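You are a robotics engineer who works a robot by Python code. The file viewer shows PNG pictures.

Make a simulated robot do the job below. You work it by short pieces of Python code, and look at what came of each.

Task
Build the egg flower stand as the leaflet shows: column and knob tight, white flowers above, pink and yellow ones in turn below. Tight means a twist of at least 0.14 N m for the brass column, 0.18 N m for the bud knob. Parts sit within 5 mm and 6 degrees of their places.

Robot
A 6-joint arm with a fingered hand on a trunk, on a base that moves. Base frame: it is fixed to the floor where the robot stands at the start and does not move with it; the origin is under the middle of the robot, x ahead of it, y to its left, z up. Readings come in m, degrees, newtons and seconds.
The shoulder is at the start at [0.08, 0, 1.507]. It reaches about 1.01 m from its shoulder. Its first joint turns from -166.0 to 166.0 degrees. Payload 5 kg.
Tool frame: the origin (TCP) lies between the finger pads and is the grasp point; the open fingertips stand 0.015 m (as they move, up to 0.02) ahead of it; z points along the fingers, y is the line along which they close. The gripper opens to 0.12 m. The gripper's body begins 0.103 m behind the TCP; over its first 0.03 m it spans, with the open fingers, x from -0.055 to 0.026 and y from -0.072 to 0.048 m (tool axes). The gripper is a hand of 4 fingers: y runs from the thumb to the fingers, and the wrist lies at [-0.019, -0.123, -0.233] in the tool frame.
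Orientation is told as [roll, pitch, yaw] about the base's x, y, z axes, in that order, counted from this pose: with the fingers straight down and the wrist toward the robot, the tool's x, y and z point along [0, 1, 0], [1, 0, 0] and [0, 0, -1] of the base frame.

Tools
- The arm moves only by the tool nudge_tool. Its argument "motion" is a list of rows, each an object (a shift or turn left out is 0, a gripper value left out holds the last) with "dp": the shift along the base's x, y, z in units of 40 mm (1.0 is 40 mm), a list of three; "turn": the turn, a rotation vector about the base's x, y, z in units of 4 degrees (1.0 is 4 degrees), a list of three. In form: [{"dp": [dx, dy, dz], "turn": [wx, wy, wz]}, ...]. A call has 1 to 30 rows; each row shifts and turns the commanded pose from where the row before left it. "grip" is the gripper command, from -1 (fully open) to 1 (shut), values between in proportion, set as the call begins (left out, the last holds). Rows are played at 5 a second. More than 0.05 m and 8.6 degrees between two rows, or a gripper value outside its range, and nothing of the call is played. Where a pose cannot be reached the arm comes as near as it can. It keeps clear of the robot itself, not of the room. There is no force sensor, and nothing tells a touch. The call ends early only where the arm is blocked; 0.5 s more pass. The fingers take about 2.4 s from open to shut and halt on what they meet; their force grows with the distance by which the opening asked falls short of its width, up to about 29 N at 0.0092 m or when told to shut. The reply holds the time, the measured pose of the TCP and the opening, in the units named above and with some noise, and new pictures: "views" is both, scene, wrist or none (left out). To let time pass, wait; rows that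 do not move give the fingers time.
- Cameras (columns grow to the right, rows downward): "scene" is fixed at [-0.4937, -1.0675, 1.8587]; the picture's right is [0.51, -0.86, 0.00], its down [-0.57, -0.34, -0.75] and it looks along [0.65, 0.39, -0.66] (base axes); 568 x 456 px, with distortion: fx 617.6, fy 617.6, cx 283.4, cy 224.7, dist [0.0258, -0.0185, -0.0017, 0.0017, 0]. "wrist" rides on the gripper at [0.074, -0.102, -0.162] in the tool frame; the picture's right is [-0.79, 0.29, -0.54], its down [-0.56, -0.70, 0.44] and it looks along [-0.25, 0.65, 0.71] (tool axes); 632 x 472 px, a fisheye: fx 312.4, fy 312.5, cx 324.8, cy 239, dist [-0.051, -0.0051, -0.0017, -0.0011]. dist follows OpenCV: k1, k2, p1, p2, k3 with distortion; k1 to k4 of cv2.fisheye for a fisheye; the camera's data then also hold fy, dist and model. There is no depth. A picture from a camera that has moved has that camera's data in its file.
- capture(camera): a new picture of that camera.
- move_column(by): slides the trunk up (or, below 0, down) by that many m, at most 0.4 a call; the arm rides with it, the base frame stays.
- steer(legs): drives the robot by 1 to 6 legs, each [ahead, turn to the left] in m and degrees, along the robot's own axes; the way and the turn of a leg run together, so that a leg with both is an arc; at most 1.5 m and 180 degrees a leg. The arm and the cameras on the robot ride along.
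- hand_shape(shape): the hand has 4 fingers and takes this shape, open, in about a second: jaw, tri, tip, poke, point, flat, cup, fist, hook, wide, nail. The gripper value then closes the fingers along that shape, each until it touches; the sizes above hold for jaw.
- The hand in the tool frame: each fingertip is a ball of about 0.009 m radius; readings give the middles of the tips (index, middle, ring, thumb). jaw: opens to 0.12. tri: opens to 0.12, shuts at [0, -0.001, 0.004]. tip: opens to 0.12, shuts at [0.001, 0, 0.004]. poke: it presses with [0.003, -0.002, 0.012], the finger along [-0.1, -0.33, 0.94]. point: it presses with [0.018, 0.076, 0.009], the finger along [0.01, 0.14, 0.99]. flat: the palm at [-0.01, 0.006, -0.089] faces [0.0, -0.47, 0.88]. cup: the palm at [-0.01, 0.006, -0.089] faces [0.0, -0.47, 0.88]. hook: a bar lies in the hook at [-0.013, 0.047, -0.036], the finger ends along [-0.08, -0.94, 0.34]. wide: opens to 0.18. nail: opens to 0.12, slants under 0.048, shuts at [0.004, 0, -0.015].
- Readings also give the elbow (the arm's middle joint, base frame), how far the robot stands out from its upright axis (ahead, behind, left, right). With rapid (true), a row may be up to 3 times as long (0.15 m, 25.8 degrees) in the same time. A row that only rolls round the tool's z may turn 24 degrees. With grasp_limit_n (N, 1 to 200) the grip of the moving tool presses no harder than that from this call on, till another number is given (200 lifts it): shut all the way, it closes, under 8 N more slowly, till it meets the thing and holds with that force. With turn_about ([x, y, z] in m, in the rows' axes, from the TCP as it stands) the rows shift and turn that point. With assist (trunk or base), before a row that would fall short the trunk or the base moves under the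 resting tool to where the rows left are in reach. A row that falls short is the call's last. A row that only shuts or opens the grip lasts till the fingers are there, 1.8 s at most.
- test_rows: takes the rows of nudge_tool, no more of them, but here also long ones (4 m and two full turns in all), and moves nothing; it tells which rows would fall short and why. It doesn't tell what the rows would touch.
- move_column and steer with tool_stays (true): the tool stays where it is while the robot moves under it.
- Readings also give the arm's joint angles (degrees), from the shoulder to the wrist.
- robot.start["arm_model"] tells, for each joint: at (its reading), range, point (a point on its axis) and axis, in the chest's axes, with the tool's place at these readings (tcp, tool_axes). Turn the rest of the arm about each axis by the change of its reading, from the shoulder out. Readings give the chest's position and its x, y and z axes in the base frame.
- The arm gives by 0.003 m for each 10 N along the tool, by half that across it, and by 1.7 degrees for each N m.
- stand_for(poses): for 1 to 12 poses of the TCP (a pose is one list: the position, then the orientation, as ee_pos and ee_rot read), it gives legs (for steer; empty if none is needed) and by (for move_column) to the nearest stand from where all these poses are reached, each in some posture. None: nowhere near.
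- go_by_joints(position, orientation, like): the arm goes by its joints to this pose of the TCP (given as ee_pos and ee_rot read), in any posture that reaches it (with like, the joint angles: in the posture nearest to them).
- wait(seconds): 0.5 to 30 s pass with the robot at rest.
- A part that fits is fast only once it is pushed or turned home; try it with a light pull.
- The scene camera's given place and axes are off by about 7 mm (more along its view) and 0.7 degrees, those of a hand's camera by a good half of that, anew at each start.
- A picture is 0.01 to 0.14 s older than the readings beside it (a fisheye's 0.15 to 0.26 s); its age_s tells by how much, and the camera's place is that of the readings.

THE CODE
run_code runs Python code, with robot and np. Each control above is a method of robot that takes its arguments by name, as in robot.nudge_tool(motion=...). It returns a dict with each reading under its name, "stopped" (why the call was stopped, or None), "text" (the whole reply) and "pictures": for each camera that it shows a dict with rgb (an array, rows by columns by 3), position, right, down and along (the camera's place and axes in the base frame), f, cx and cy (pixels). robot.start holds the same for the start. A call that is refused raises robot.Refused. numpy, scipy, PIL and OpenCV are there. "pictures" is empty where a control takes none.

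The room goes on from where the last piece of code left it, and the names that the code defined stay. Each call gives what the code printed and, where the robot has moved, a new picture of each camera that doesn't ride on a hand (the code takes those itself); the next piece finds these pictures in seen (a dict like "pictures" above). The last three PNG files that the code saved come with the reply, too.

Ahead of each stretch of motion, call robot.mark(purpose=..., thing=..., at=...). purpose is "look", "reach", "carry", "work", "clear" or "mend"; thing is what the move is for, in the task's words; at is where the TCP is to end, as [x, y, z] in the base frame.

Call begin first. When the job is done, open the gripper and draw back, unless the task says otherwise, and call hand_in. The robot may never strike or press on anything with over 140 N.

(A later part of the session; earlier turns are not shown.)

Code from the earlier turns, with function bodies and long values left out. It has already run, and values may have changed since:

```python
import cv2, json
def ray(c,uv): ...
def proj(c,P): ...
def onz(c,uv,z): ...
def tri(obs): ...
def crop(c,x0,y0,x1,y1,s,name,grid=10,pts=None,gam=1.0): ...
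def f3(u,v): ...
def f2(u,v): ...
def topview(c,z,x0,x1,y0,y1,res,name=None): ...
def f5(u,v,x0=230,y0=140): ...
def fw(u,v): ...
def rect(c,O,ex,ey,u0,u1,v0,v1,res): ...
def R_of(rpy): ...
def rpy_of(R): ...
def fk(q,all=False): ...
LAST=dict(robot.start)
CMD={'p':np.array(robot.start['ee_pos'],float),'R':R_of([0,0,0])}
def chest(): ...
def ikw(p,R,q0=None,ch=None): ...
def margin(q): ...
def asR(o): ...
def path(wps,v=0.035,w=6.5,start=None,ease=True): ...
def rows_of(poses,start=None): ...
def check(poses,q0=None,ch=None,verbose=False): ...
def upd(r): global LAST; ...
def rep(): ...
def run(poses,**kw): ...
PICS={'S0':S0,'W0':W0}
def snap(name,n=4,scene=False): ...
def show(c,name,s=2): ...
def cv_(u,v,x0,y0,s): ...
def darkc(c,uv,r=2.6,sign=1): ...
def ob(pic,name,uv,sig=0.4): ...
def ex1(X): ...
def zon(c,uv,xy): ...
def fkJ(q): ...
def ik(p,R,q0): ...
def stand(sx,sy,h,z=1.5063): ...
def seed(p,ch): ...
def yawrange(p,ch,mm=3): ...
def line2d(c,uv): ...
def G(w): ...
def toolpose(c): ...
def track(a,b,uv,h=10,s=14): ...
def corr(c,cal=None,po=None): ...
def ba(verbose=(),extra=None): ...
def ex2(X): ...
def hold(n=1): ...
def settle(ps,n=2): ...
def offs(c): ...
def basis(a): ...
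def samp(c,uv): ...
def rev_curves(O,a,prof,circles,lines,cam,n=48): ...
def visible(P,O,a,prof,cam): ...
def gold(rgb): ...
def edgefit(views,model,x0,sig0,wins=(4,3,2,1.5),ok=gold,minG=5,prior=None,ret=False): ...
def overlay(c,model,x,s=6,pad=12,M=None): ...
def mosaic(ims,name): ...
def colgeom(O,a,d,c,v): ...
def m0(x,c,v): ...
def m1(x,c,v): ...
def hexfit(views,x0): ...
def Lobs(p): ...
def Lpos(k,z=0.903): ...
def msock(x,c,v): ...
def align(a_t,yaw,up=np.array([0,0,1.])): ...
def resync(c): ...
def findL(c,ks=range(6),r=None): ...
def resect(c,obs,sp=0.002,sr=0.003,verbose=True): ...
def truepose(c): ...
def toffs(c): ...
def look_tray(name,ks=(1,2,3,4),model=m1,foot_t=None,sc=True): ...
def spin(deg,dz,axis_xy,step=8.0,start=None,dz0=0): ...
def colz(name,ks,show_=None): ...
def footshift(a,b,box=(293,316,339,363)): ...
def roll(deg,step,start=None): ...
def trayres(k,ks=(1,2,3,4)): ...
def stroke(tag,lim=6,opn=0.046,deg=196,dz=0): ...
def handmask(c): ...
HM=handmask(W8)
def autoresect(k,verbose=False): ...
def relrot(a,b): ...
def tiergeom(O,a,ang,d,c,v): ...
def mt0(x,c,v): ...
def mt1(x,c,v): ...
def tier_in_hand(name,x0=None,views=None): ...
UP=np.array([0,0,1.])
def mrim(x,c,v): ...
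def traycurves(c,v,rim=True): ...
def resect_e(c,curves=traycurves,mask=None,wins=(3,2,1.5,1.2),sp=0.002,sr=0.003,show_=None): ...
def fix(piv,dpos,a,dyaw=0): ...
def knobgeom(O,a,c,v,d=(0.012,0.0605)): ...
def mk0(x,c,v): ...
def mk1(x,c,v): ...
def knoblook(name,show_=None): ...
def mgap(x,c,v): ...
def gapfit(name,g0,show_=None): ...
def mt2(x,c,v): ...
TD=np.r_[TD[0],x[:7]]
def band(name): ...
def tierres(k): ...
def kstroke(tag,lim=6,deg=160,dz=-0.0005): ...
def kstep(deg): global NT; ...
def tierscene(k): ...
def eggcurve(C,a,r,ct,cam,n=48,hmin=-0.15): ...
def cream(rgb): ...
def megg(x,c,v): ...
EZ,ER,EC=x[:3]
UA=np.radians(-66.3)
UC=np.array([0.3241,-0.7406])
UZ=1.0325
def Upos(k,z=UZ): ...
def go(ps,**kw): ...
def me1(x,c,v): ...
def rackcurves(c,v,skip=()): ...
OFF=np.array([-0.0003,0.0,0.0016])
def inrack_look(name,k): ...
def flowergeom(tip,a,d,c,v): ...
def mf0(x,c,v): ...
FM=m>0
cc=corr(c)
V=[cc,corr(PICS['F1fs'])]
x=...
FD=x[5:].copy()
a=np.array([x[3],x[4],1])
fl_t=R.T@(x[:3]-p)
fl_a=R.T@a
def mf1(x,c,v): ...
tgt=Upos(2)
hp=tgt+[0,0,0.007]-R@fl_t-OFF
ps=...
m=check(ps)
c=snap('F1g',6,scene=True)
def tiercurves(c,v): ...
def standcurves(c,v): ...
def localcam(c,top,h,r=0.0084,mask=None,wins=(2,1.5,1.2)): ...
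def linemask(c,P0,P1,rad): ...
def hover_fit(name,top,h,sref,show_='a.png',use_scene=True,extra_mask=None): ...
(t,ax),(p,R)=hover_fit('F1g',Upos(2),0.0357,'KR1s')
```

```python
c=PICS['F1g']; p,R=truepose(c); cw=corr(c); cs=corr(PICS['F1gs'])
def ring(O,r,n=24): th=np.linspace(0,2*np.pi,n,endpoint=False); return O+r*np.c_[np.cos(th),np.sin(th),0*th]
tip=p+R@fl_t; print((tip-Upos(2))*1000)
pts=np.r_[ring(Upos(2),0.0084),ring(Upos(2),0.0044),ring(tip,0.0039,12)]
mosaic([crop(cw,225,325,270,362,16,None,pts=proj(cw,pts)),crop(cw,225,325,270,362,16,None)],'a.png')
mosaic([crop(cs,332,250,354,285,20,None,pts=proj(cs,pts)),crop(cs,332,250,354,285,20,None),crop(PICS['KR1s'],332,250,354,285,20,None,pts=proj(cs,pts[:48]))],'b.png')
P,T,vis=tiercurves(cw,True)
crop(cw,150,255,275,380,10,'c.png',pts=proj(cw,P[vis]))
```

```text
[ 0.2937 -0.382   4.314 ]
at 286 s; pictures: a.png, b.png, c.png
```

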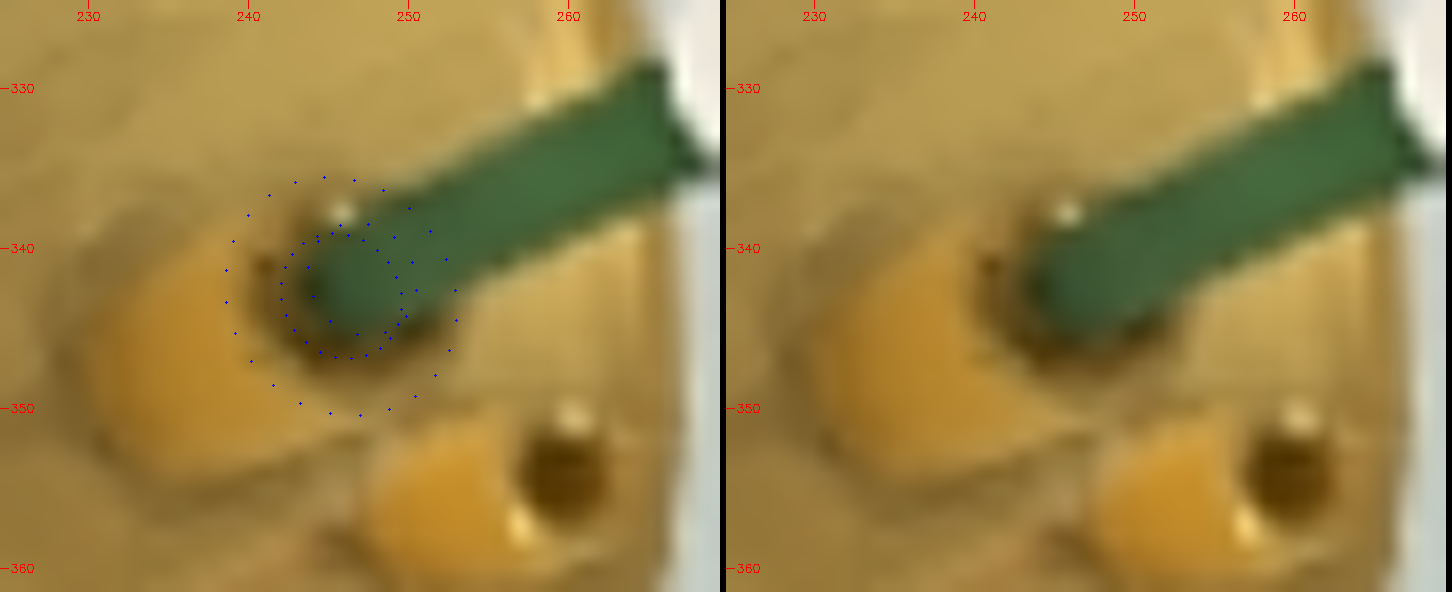

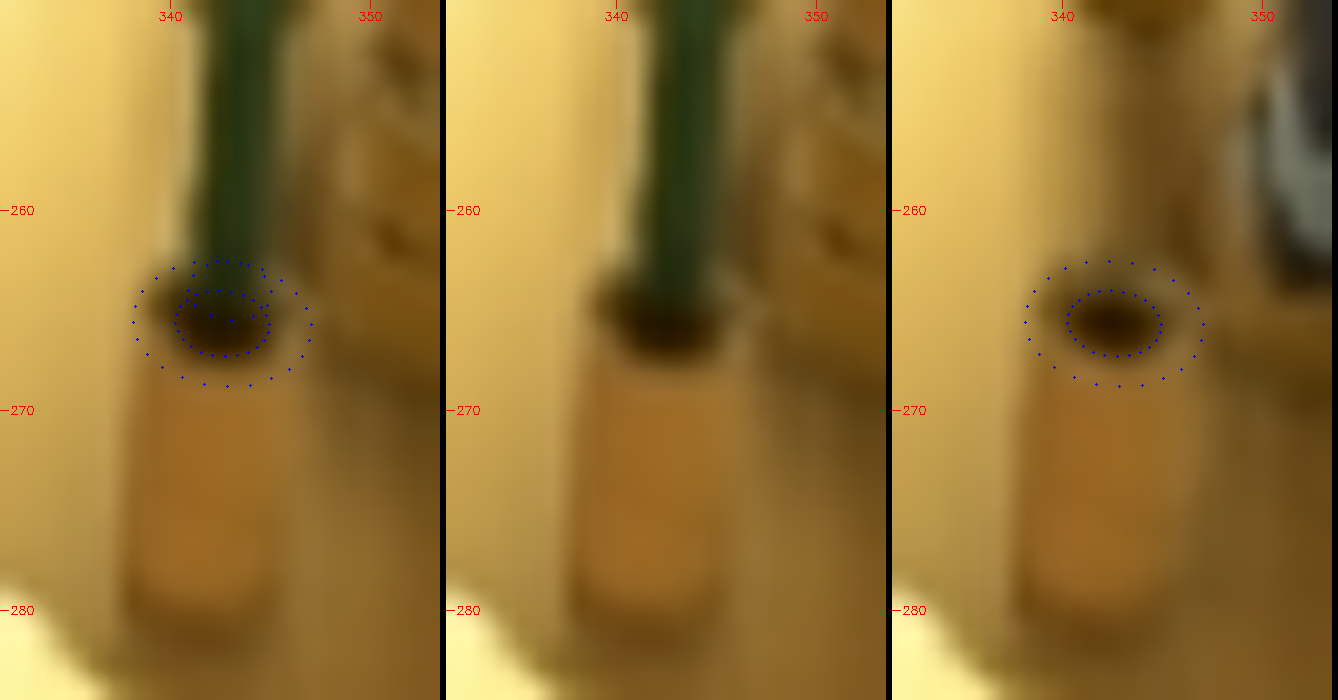

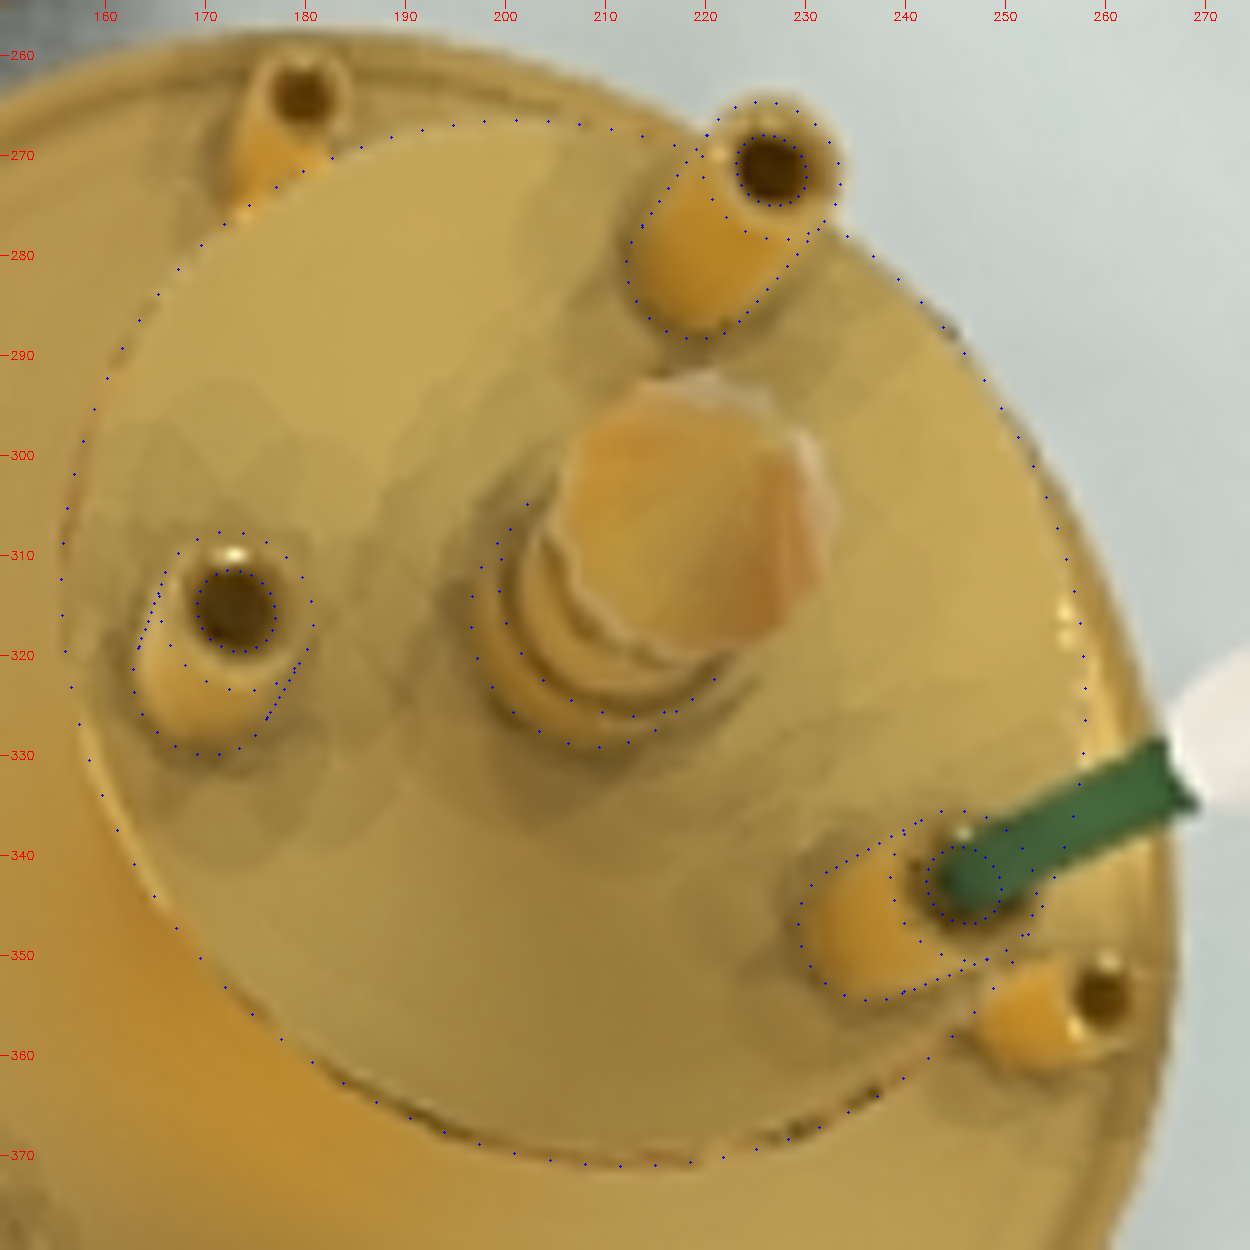

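```python
def flower_now(name,top,sc=True,show_=None):
    c=PICS[name]; c['po']=np.zeros(6); p,R=toolpose(c); tip=p+R@fl_t; a=R@fl_a
    mk=FM|HM|linemask(corr(c),tip,tip+a*0.12,0.007)|linemask(corr(c),tip+a*0.14,tip+a*0.17,0.034)|others_mask(corr(c))
    resect_e(c,standcurves,mask=mk,wins=(5,3,2,1.5)); p,R=truepose(c); o=toffs(c); tip=p+R@fl_t; a=R@fl_a
    print('offs mm',(o[0]*1000).round(1),o[1].round(2),'tip-socket mm',((tip-top)*1000).round(1),'tilt',np.degrees(a[:2]).round(1))
    cw=corr(c)
    if show_:
        P,T,vis=standcurves(cw,True); P2,T2,v2=flowergeom(tip,a,FD,cw,True); uv=proj(cw,top).astype(int)
        cs=corr(PICS[name+'s']); P3,T3,v3=flowergeom(tip,a,FD,cs,True); us=proj(cs,top).astype(int)
        mosaic([crop(cw,max(uv[0]-75,0),250,375,400,5,None,pts=proj(cw,np.r_[P[vis],P2[v2]])),crop(cs,us[0]-25,us[1]-80,us[0]+30,us[1]+20,8,None,pts=proj(cs,np.r_[P3[v3],ring(top,0.0044,12)]))],show_)
    return tip,a,p,R
PLACED={}
def others_mask(c):
    m=np.zeros(c['rgb'].shape[:2],bool)
    for k,b in PLACED.items():
        m|=linemask(c,b+[0,0,0.03],b+[0,0,0.12],0.008)|linemask(c,b+[0,0,0.145],b+[0,0,0.165],0.034)
    return m
p=CMD['p']+[-0.0002,0.0002,0]
run(settle([(p+[0,0,-dz],CMD['R']) for dz in (0.002,0.005,0.008,0.012,0.016,0.019)],2)); print(LAST['fingertips'])
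snap('F1h',5,scene=True); flower_now('F1h',Upos(2),show_='a.png');
```

```text
t 288.0 pos [0.2739, -0.7349, 1.1726] rot [0.0, -0.2, -77.9] w 0.0465 err mm [-2.4 -0.6  1. ] deg [0.35 0.34 0.1 ] q [70.2, 13.7, 0.0, 126.9, 4.7, -103.4, -4.8] stopped None
[[0.0111, 0.0323, 0.0045], [-0.0119, 0.031, 0.0052], [-0.0336, -0.0057, -0.0781], [-0.0004, -0.0364, 0.0041]]
po [-0.7 -0.   2.5 -1.5 -1.1 -1.7] ([453], 0.27)
offs mm [-0.5 -1.3 -1. ] [0.2  0.16 0.16] tip-socket mm [ -0.8  -0.5 -14.6] tilt [ 0.2 -0.2]
at 288 s; pictures: scene, a.png
```

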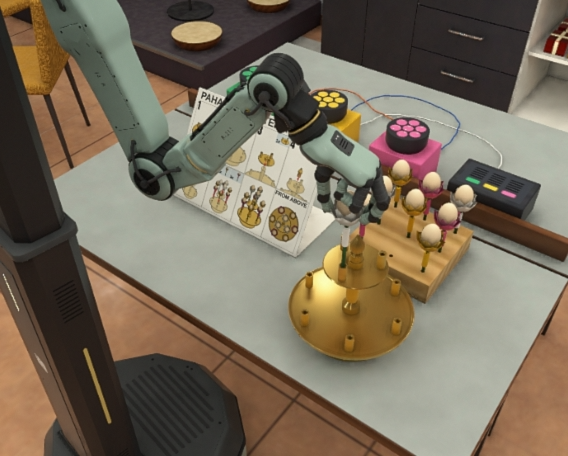

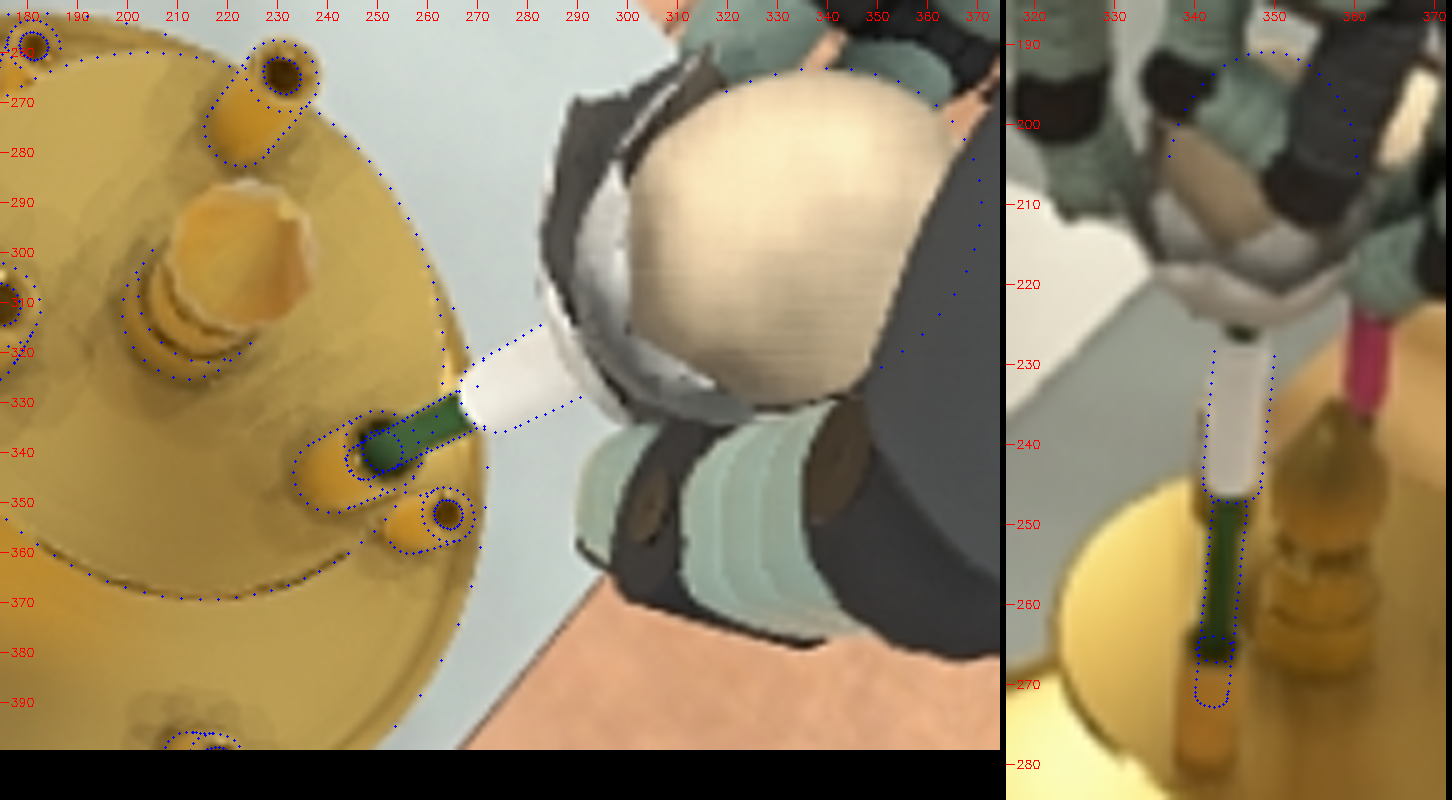

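```python
p=CMD['p']+[0.0004,0.0003,0]
run(settle([(p+[0,0,-dz],CMD['R']) for dz in (0.003,0.008,0.012,0.015,0.0175)],2)); print(LAST['fingertips'])
snap('F1i',5,scene=True); flower_now('F1i',Upos(2),show_='a.png');
print(track(PICS['F1h'],PICS['F1i'],(335,268),10,5)-[335,268])
```

```text
t 289.5 pos [0.2752, -0.7336, 1.156] rot [0.0, -0.3, -77.9] w 0.0463 err mm [-1.5  0.4  1.9] deg [0.25 0.32 0.1 ] q [70.1, 11.9, 0.0, 125.8, 4.6, -100.4, -5.0] stopped None
[[0.0111, 0.0323, 0.0045], [-0.0119, 0.031, 0.0052], [-0.0336, -0.0057, -0.0781], [-0.0004, -0.0364, 0.0041]]
po [-0.9 -0.3  1.3 -3.5 -1.   0.4] ([447], 0.23)
offs mm [-0.6 -1.2 -0.9] [0.19 0.16 0.12] tip-socket mm [ -0.5  -0.2 -32. ] tilt [ 0.2 -0.2]
[0.3436 0.0837]
at 290 s; pictures: scene, a.png
```

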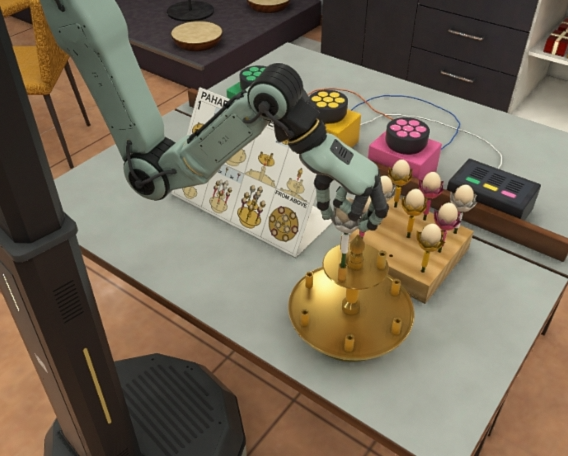

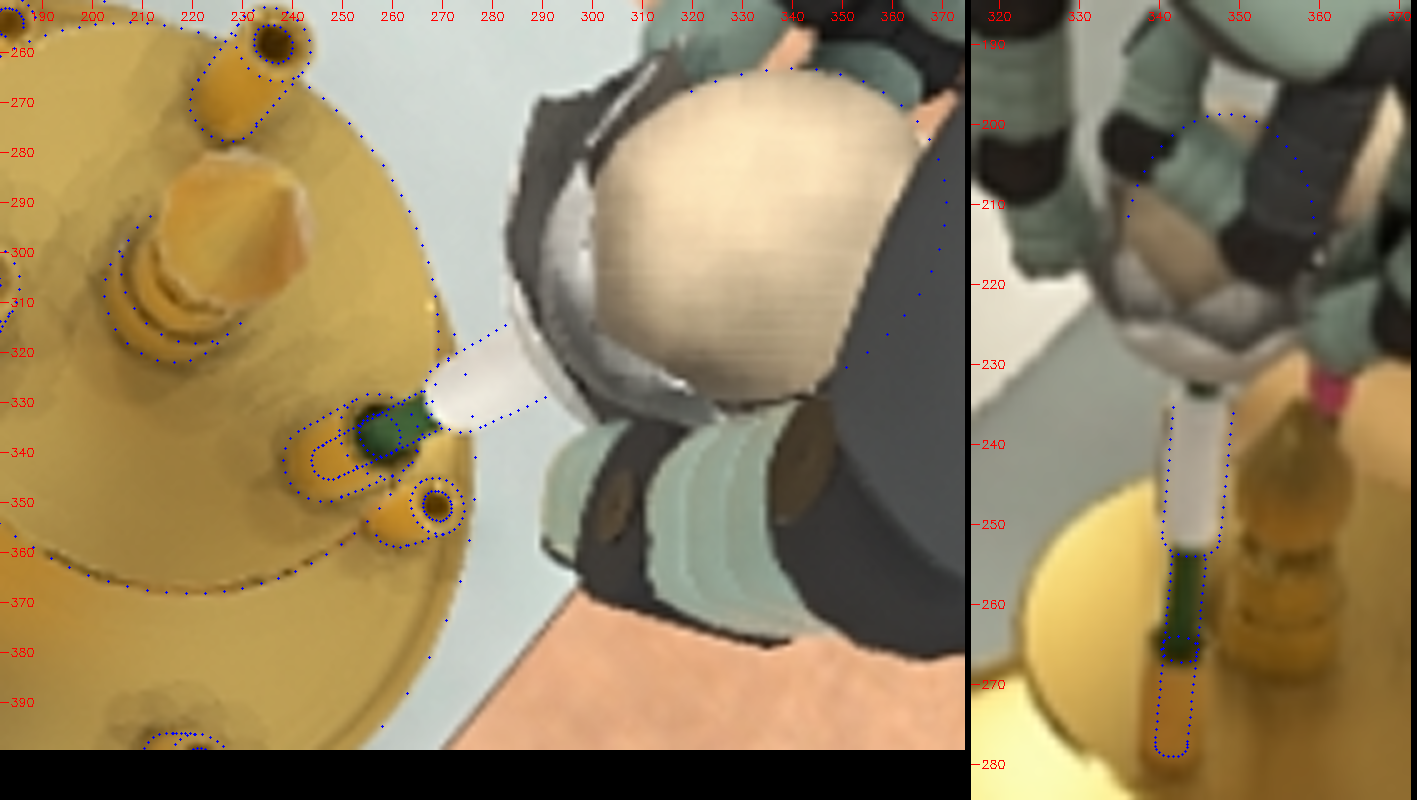

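```python
p=CMD['p'].copy()
run(settle([(p+[0,0,-dz],CMD['R']) for dz in (0.002,0.004,0.0055,0.0065)],2)); print(LAST['fingertips'])
snap('F1j',5,scene=True); flower_now('F1j',Upos(2),show_='a.png');
print(track(PICS['F1h'],PICS['F1j'],(335,268),10,5)-[335,268],trayres('F1js'))
```

```text
t 290.8 pos [0.2752, -0.7349, 1.1499] rot [0.0, -0.4, -77.9] w 0.0422 err mm [-1.5 -0.9  2.3] deg [0.16 0.3  0.1 ] q [70.0, 11.2, 0.0, 125.4, 4.6, -99.2, -5.1] stopped None
[[0.0124, 0.03, 0.0048], [-0.0113, 0.0266, 0.0039], [-0.0336, -0.0057, -0.0781], [-0.0015, -0.0314, 0.0027]]
po [-1.  -0.   1.  -1.5 -0.3 -1.2] ([436], 0.22)
offs mm [-0.5 -1.   0.3] [0.09 0.16 0.15] tip-socket mm [ -0.4  -0.2 -37.3] tilt [ 0.2 -0.1]
[-4.7666 -4.5592] {1: [0.0, -0.2], 2: [-0.0, -0.1], 3: [0.3, 0.1], 4: [0.4, 0.1]}
at 291 s; pictures: scene, a.png
```

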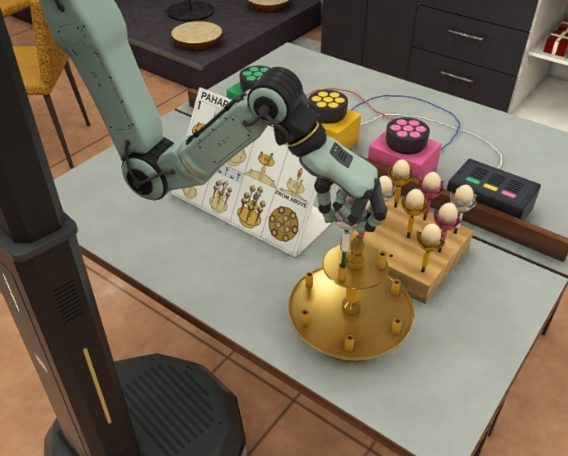

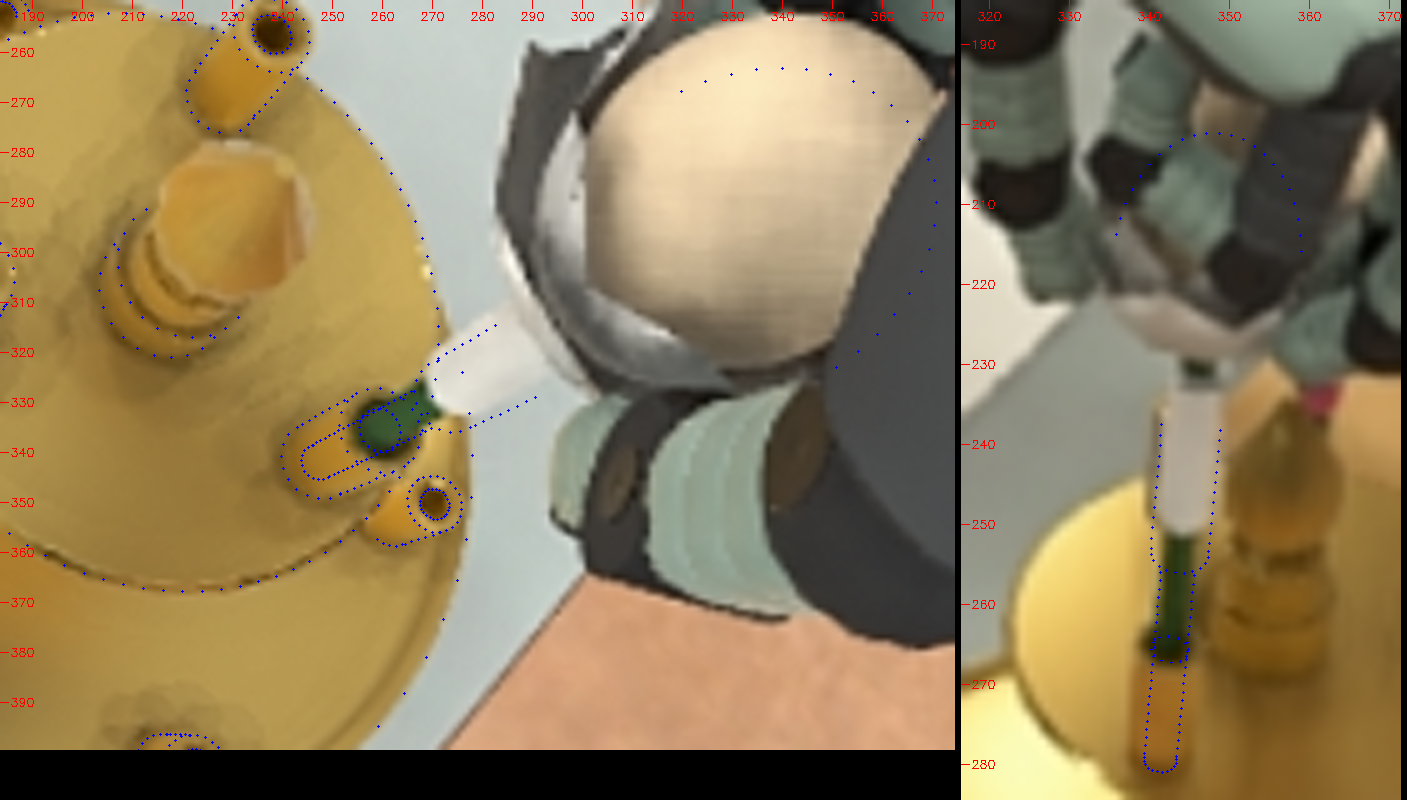

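```python
import inspect
c=snap('f1k',4,scene=True)
s=PICS['f1ks']
show(c,'a.png',2)
cs=corr(s); us=proj(cs,Upos(2)).astype(int); print(us)
mosaic([crop(cs,us[0]-60,us[1]-110,us[0]+70,us[1]+60,6,None),crop(cs,180,150,420,400,4,None,grid=20)],'b.png')
print(LAST['text'])
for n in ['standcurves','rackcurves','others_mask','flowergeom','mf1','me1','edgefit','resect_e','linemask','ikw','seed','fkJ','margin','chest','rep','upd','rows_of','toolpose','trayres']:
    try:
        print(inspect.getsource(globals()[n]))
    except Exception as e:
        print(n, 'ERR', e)
```

```text
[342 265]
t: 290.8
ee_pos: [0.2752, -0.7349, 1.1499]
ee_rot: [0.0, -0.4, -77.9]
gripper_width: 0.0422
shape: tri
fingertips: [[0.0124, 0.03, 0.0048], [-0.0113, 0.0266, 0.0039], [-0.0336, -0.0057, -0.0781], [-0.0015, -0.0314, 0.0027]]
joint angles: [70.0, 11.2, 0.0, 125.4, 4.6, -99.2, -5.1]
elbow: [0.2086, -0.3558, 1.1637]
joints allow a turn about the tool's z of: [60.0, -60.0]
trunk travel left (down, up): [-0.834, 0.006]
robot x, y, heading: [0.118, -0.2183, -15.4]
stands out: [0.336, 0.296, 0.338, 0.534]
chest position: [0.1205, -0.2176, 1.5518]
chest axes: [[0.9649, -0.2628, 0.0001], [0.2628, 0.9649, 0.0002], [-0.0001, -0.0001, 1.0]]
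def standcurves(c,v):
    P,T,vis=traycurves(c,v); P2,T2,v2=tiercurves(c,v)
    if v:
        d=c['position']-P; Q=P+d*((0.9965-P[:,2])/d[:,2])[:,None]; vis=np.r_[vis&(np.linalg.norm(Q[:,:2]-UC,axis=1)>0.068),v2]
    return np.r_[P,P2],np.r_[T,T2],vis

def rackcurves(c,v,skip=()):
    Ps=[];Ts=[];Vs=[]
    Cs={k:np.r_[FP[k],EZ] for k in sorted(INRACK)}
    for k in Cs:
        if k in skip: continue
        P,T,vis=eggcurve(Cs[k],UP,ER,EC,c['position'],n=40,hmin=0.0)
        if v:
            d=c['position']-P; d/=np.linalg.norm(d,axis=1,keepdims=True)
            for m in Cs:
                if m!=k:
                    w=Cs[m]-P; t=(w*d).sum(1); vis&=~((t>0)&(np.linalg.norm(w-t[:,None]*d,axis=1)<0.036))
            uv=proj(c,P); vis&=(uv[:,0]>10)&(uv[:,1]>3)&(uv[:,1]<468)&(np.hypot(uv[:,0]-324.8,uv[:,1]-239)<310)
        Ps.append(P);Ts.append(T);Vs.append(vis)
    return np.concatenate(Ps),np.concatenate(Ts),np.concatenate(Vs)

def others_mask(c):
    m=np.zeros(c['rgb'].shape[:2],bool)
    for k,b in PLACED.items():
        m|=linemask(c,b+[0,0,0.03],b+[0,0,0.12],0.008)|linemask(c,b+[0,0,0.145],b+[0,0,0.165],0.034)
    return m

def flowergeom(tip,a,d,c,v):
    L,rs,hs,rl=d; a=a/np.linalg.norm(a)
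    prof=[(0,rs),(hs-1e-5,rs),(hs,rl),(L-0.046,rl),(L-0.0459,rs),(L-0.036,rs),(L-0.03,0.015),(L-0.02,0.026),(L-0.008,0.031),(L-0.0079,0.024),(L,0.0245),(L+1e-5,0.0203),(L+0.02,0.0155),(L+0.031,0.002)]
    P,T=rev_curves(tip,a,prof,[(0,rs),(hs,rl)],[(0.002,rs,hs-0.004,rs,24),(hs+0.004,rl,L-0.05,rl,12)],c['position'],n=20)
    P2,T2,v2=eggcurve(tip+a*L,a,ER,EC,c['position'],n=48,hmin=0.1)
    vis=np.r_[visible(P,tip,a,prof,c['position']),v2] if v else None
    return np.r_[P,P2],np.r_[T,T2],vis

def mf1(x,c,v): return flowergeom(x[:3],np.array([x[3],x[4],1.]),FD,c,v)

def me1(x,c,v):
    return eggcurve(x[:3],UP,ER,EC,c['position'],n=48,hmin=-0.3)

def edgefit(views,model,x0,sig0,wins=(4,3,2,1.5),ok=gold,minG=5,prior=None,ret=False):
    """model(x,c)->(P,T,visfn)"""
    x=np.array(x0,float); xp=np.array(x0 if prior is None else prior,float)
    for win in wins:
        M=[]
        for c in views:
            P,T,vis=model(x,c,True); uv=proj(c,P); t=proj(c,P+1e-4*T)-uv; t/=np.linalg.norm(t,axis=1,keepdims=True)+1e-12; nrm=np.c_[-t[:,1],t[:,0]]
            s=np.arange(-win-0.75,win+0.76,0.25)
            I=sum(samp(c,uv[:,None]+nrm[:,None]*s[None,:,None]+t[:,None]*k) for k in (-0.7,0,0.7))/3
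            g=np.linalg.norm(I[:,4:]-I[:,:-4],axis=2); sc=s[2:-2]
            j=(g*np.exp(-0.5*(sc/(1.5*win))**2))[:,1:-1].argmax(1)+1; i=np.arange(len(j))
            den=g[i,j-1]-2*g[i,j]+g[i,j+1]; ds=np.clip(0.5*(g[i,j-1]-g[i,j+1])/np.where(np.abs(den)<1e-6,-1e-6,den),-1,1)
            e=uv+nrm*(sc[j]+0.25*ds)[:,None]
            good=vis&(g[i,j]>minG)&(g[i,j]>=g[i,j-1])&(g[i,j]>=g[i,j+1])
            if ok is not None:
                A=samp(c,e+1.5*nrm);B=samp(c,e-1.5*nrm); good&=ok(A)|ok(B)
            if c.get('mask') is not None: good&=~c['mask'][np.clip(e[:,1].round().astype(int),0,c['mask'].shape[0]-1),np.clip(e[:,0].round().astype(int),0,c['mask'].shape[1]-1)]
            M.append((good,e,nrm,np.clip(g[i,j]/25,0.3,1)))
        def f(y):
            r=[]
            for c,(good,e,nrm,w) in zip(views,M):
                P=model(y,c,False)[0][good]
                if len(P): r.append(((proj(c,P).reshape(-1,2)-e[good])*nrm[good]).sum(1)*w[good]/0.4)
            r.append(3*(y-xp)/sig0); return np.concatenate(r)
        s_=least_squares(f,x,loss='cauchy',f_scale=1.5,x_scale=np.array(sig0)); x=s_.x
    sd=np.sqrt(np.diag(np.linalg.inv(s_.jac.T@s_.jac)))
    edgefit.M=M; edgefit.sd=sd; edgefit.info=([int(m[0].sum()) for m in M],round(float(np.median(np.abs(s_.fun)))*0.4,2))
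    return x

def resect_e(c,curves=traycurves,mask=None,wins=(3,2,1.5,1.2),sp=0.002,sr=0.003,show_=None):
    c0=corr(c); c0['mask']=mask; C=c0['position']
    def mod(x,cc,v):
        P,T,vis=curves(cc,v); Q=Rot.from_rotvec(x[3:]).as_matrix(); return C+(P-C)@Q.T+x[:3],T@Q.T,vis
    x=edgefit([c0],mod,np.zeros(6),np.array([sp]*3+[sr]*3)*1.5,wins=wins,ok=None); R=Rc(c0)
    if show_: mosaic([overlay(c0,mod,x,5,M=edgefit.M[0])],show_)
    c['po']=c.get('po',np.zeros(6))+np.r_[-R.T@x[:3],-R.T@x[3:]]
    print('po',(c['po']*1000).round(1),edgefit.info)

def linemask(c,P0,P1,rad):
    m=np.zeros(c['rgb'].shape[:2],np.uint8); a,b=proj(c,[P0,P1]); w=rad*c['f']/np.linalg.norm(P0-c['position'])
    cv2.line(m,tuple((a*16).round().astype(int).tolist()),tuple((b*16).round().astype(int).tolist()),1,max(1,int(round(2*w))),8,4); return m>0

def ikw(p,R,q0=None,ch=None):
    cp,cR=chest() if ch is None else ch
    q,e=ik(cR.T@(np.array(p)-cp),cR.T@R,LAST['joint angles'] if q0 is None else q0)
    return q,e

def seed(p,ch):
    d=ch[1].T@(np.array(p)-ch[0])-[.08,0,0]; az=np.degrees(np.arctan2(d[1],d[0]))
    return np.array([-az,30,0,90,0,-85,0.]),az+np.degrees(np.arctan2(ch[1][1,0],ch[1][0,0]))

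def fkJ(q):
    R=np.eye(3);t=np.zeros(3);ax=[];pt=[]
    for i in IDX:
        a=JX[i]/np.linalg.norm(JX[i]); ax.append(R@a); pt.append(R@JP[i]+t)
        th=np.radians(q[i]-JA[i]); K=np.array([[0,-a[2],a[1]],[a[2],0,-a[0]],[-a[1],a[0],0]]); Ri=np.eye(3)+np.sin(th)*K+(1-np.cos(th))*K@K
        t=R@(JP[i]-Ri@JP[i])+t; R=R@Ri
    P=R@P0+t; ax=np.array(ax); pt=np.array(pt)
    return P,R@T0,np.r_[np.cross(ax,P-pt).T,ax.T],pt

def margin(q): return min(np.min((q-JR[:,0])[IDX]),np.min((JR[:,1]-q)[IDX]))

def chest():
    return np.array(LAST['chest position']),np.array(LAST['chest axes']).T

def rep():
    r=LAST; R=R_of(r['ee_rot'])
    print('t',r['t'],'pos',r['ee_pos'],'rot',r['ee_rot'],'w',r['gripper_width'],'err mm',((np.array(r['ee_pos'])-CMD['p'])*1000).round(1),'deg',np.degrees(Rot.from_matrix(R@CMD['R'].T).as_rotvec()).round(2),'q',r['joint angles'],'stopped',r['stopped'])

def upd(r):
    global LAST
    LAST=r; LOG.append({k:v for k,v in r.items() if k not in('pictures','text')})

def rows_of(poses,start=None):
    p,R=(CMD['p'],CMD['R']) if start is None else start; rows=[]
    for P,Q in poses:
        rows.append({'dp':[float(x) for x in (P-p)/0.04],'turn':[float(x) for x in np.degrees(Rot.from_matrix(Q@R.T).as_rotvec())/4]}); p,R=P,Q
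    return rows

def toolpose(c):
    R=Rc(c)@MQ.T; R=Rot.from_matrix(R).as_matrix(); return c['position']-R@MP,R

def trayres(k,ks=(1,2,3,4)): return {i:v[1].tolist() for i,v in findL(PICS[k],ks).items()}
at 291 s; pictures: a.png, b.png
```

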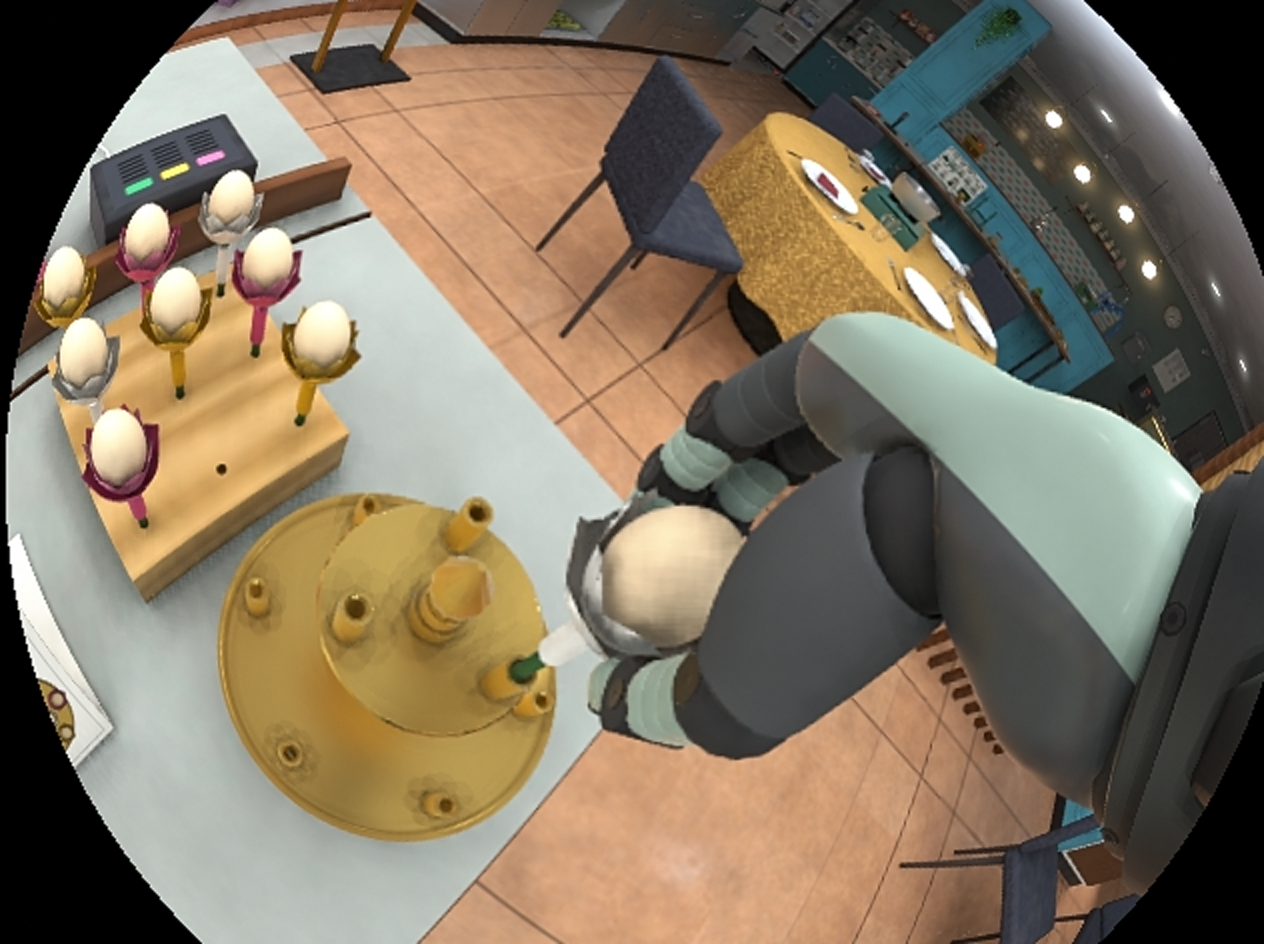

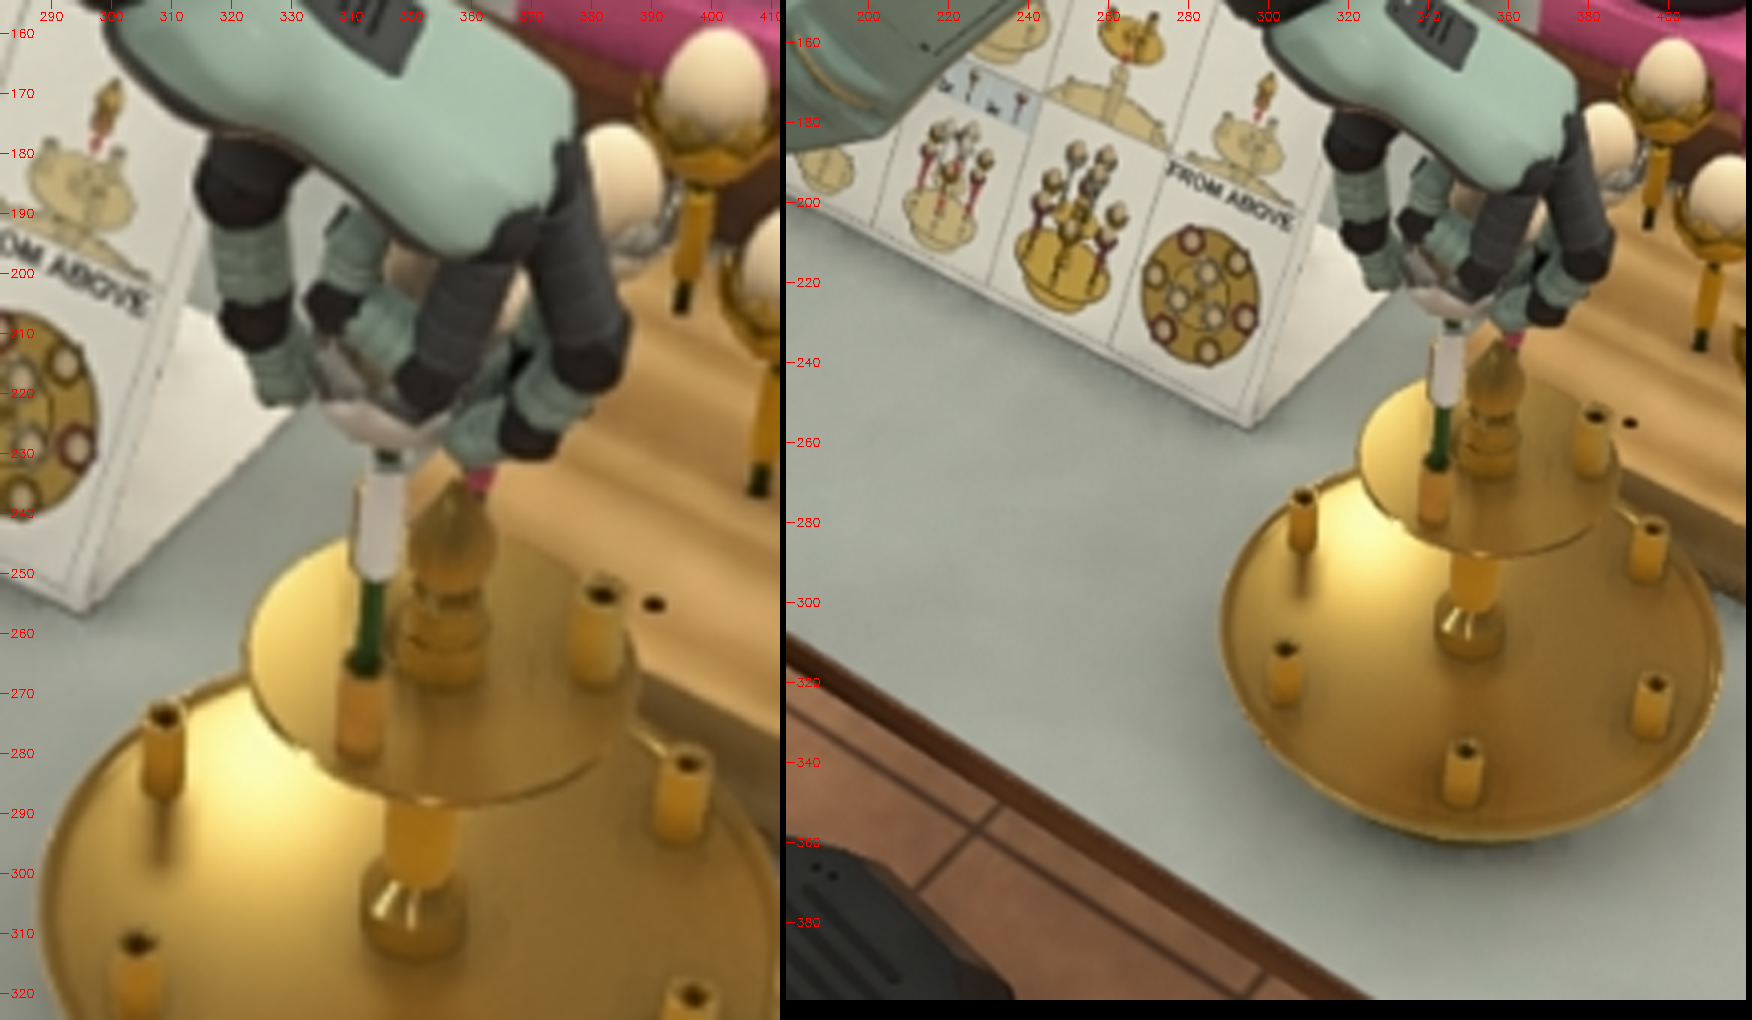

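```python
robot.mark(purpose='clear',thing='first white flower',at=[float(x) for x in CMD['p']])
run(hold(4),grip=G(0.070))
c=snap('f1l',4,scene=True); s=PICS['f1ls']
cs=corr(s); us=proj(cs,Upos(2)).astype(int)
mosaic([crop(corr(c),200,200,420,400,4,None,grid=20),crop(cs,us[0]-40,us[1]-90,us[0]+50,us[1]+30,8,None)],'b.png')
print(LAST['fingertips'])
```

```text
t 293.0 pos [0.2754, -0.7347, 1.1497] rot [0.0, -0.3, -77.9] w 0.0694 err mm [-1.3 -0.7  2.1] deg [0.25 0.32 0.1 ] q [70.0, 11.3, 0.0, 125.3, 4.6, -99.3, -5.1] stopped None
[[0.0109, 0.0441, 0.0047], [-0.0107, 0.0435, 0.004], [-0.0334, -0.0084, -0.065], [0.0004, -0.0457, 0.0036]]
at 293 s; pictures: scene, b.png
```

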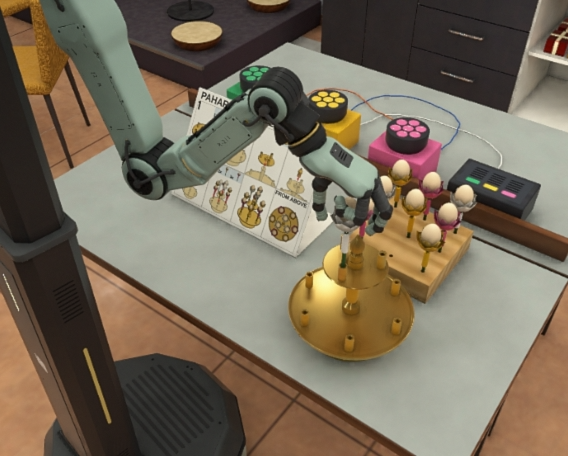

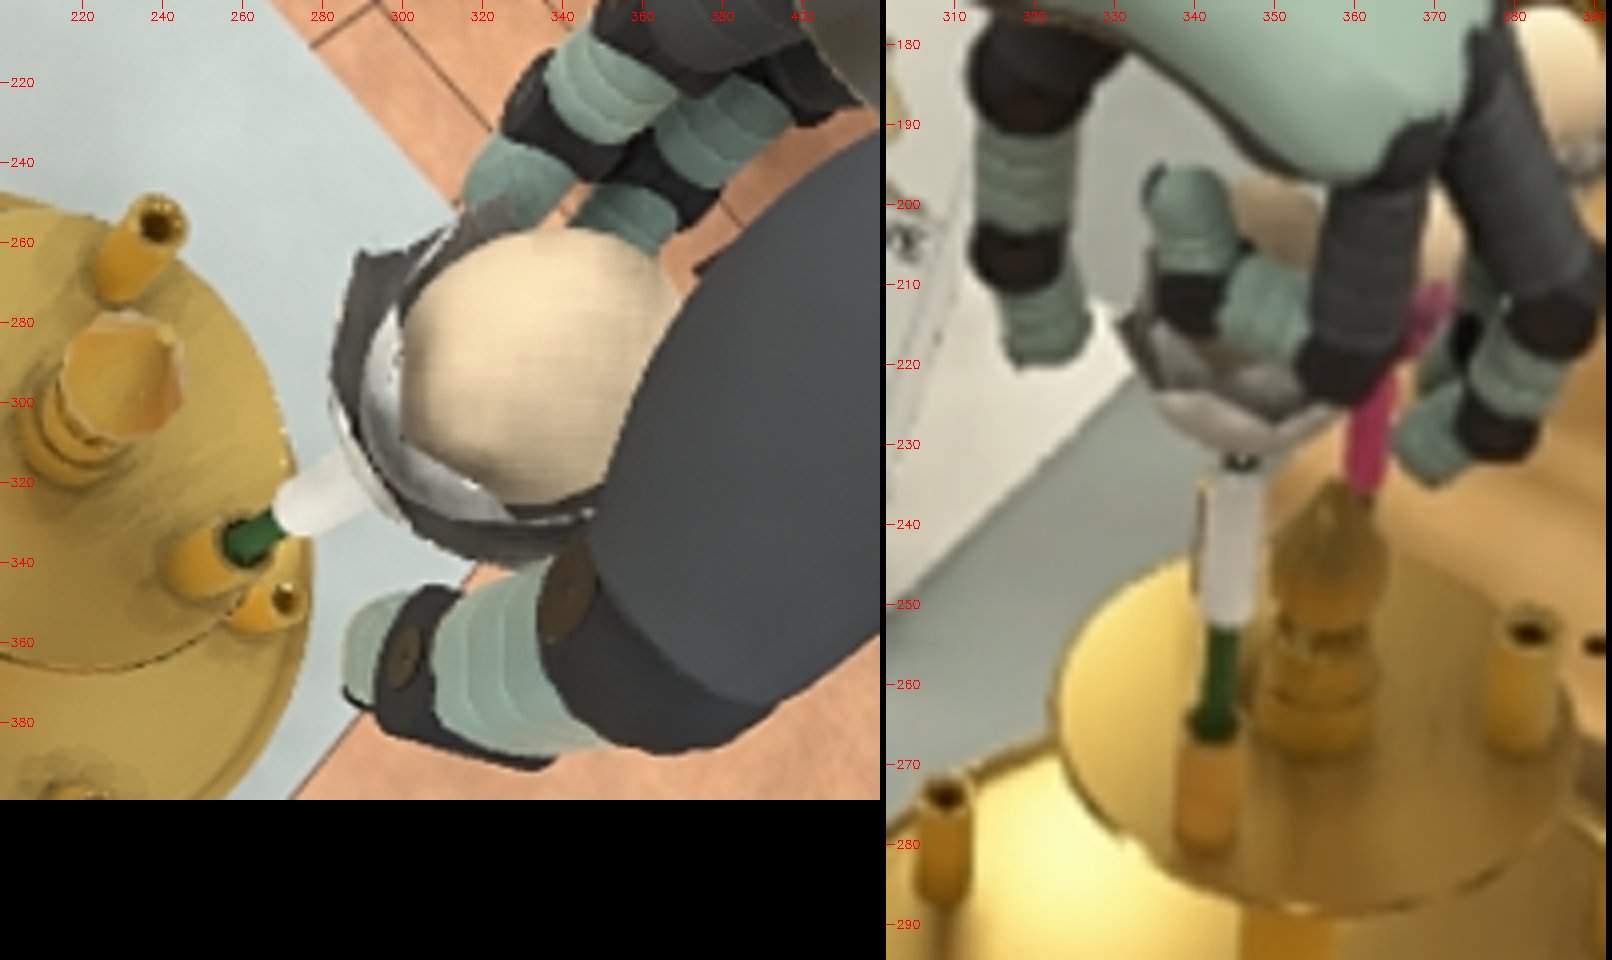

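```python
print([k for k in PICS if k.startswith('f1')])
def free_fit(name,top,depth0=0.03,show_=None,hm=None):
    c=PICS[name]; c['po']=np.zeros(6); tip=top-[0,0,depth0]; a=UP.copy()
    hm=HM if hm is None else hm
    mk=hm|linemask(corr(c),top,tip+a*0.12,0.007)|linemask(corr(c),tip+a*0.14,tip+a*0.17,0.034)|others_mask(corr(c))
    resect_e(c,standcurves,mask=mk,wins=(5,3,2,1.5)); cw=corr(c); cw['mask']=hm
    def mod(x,cc,v):
        a=np.array([x[1],x[2],1.]); a/=np.linalg.norm(a); piv=top-[0,0,0.012]; tp=piv-a*(x[0]-0.012)
        P,T,vis=flowergeom(tp,a,FD,cc,v)
        if v: vis&=P[:,2]>top[2]+0.006
        return P,T,vis
    x=edgefit([cw],mod,[depth0,0,0],np.array([.005,.03,.03]),wins=(5,3,2,1.5),ok=None)
    print('depth mm',round(x[0]*1000,1),'tilt',np.degrees(x[1:]).round(1),'sd',edgefit.sd.round(4),edgefit.info)
    if show_:
        cs=corr(PICS[name+'s']); us=proj(cs,top).astype(int); uv=proj(cw,top).astype(int)
        P,T,v=mod(x,cw,True); P3,T3,v3=mod(x,cs,True)
        mosaic([crop(cw,max(uv[0]-60,0),max(uv[1]-110,0),uv[0]+140,min(uv[1]+50,472),5,None,pts=proj(cw,P[v])),crop(cs,us[0]-25,us[1]-80,us[0]+30,us[1]+20,8,None,pts=proj(cs,np.r_[P3[v3],ring(top,0.0044,12)]))],show_)
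    return x
x=free_fit('f1l',Upos(2),0.03,'a.png')
ims=[]
for k in [k for k in PICS if k.startswith('f1') and k.endswith('s')][-6:]:
    im=crop(corr(PICS[k]),330,225,358,285,10,None); cv2.putText(im,k,(60,60),0,0.8,(0,0,255),2); ims.append(im)
mosaic(ims,'b.png')
```

```text
['f1k', 'f1ks', 'f1l', 'f1ls']
po [-1.2 -0.3  1.7 -2.1 -0.3 -1.1] ([443], 0.25)
depth mm 31.6 tilt [1.7 0.1] sd [0.0011 0.0038 0.0091] ([35], 0.11)
at 293 s; pictures: a.png, b.png
```

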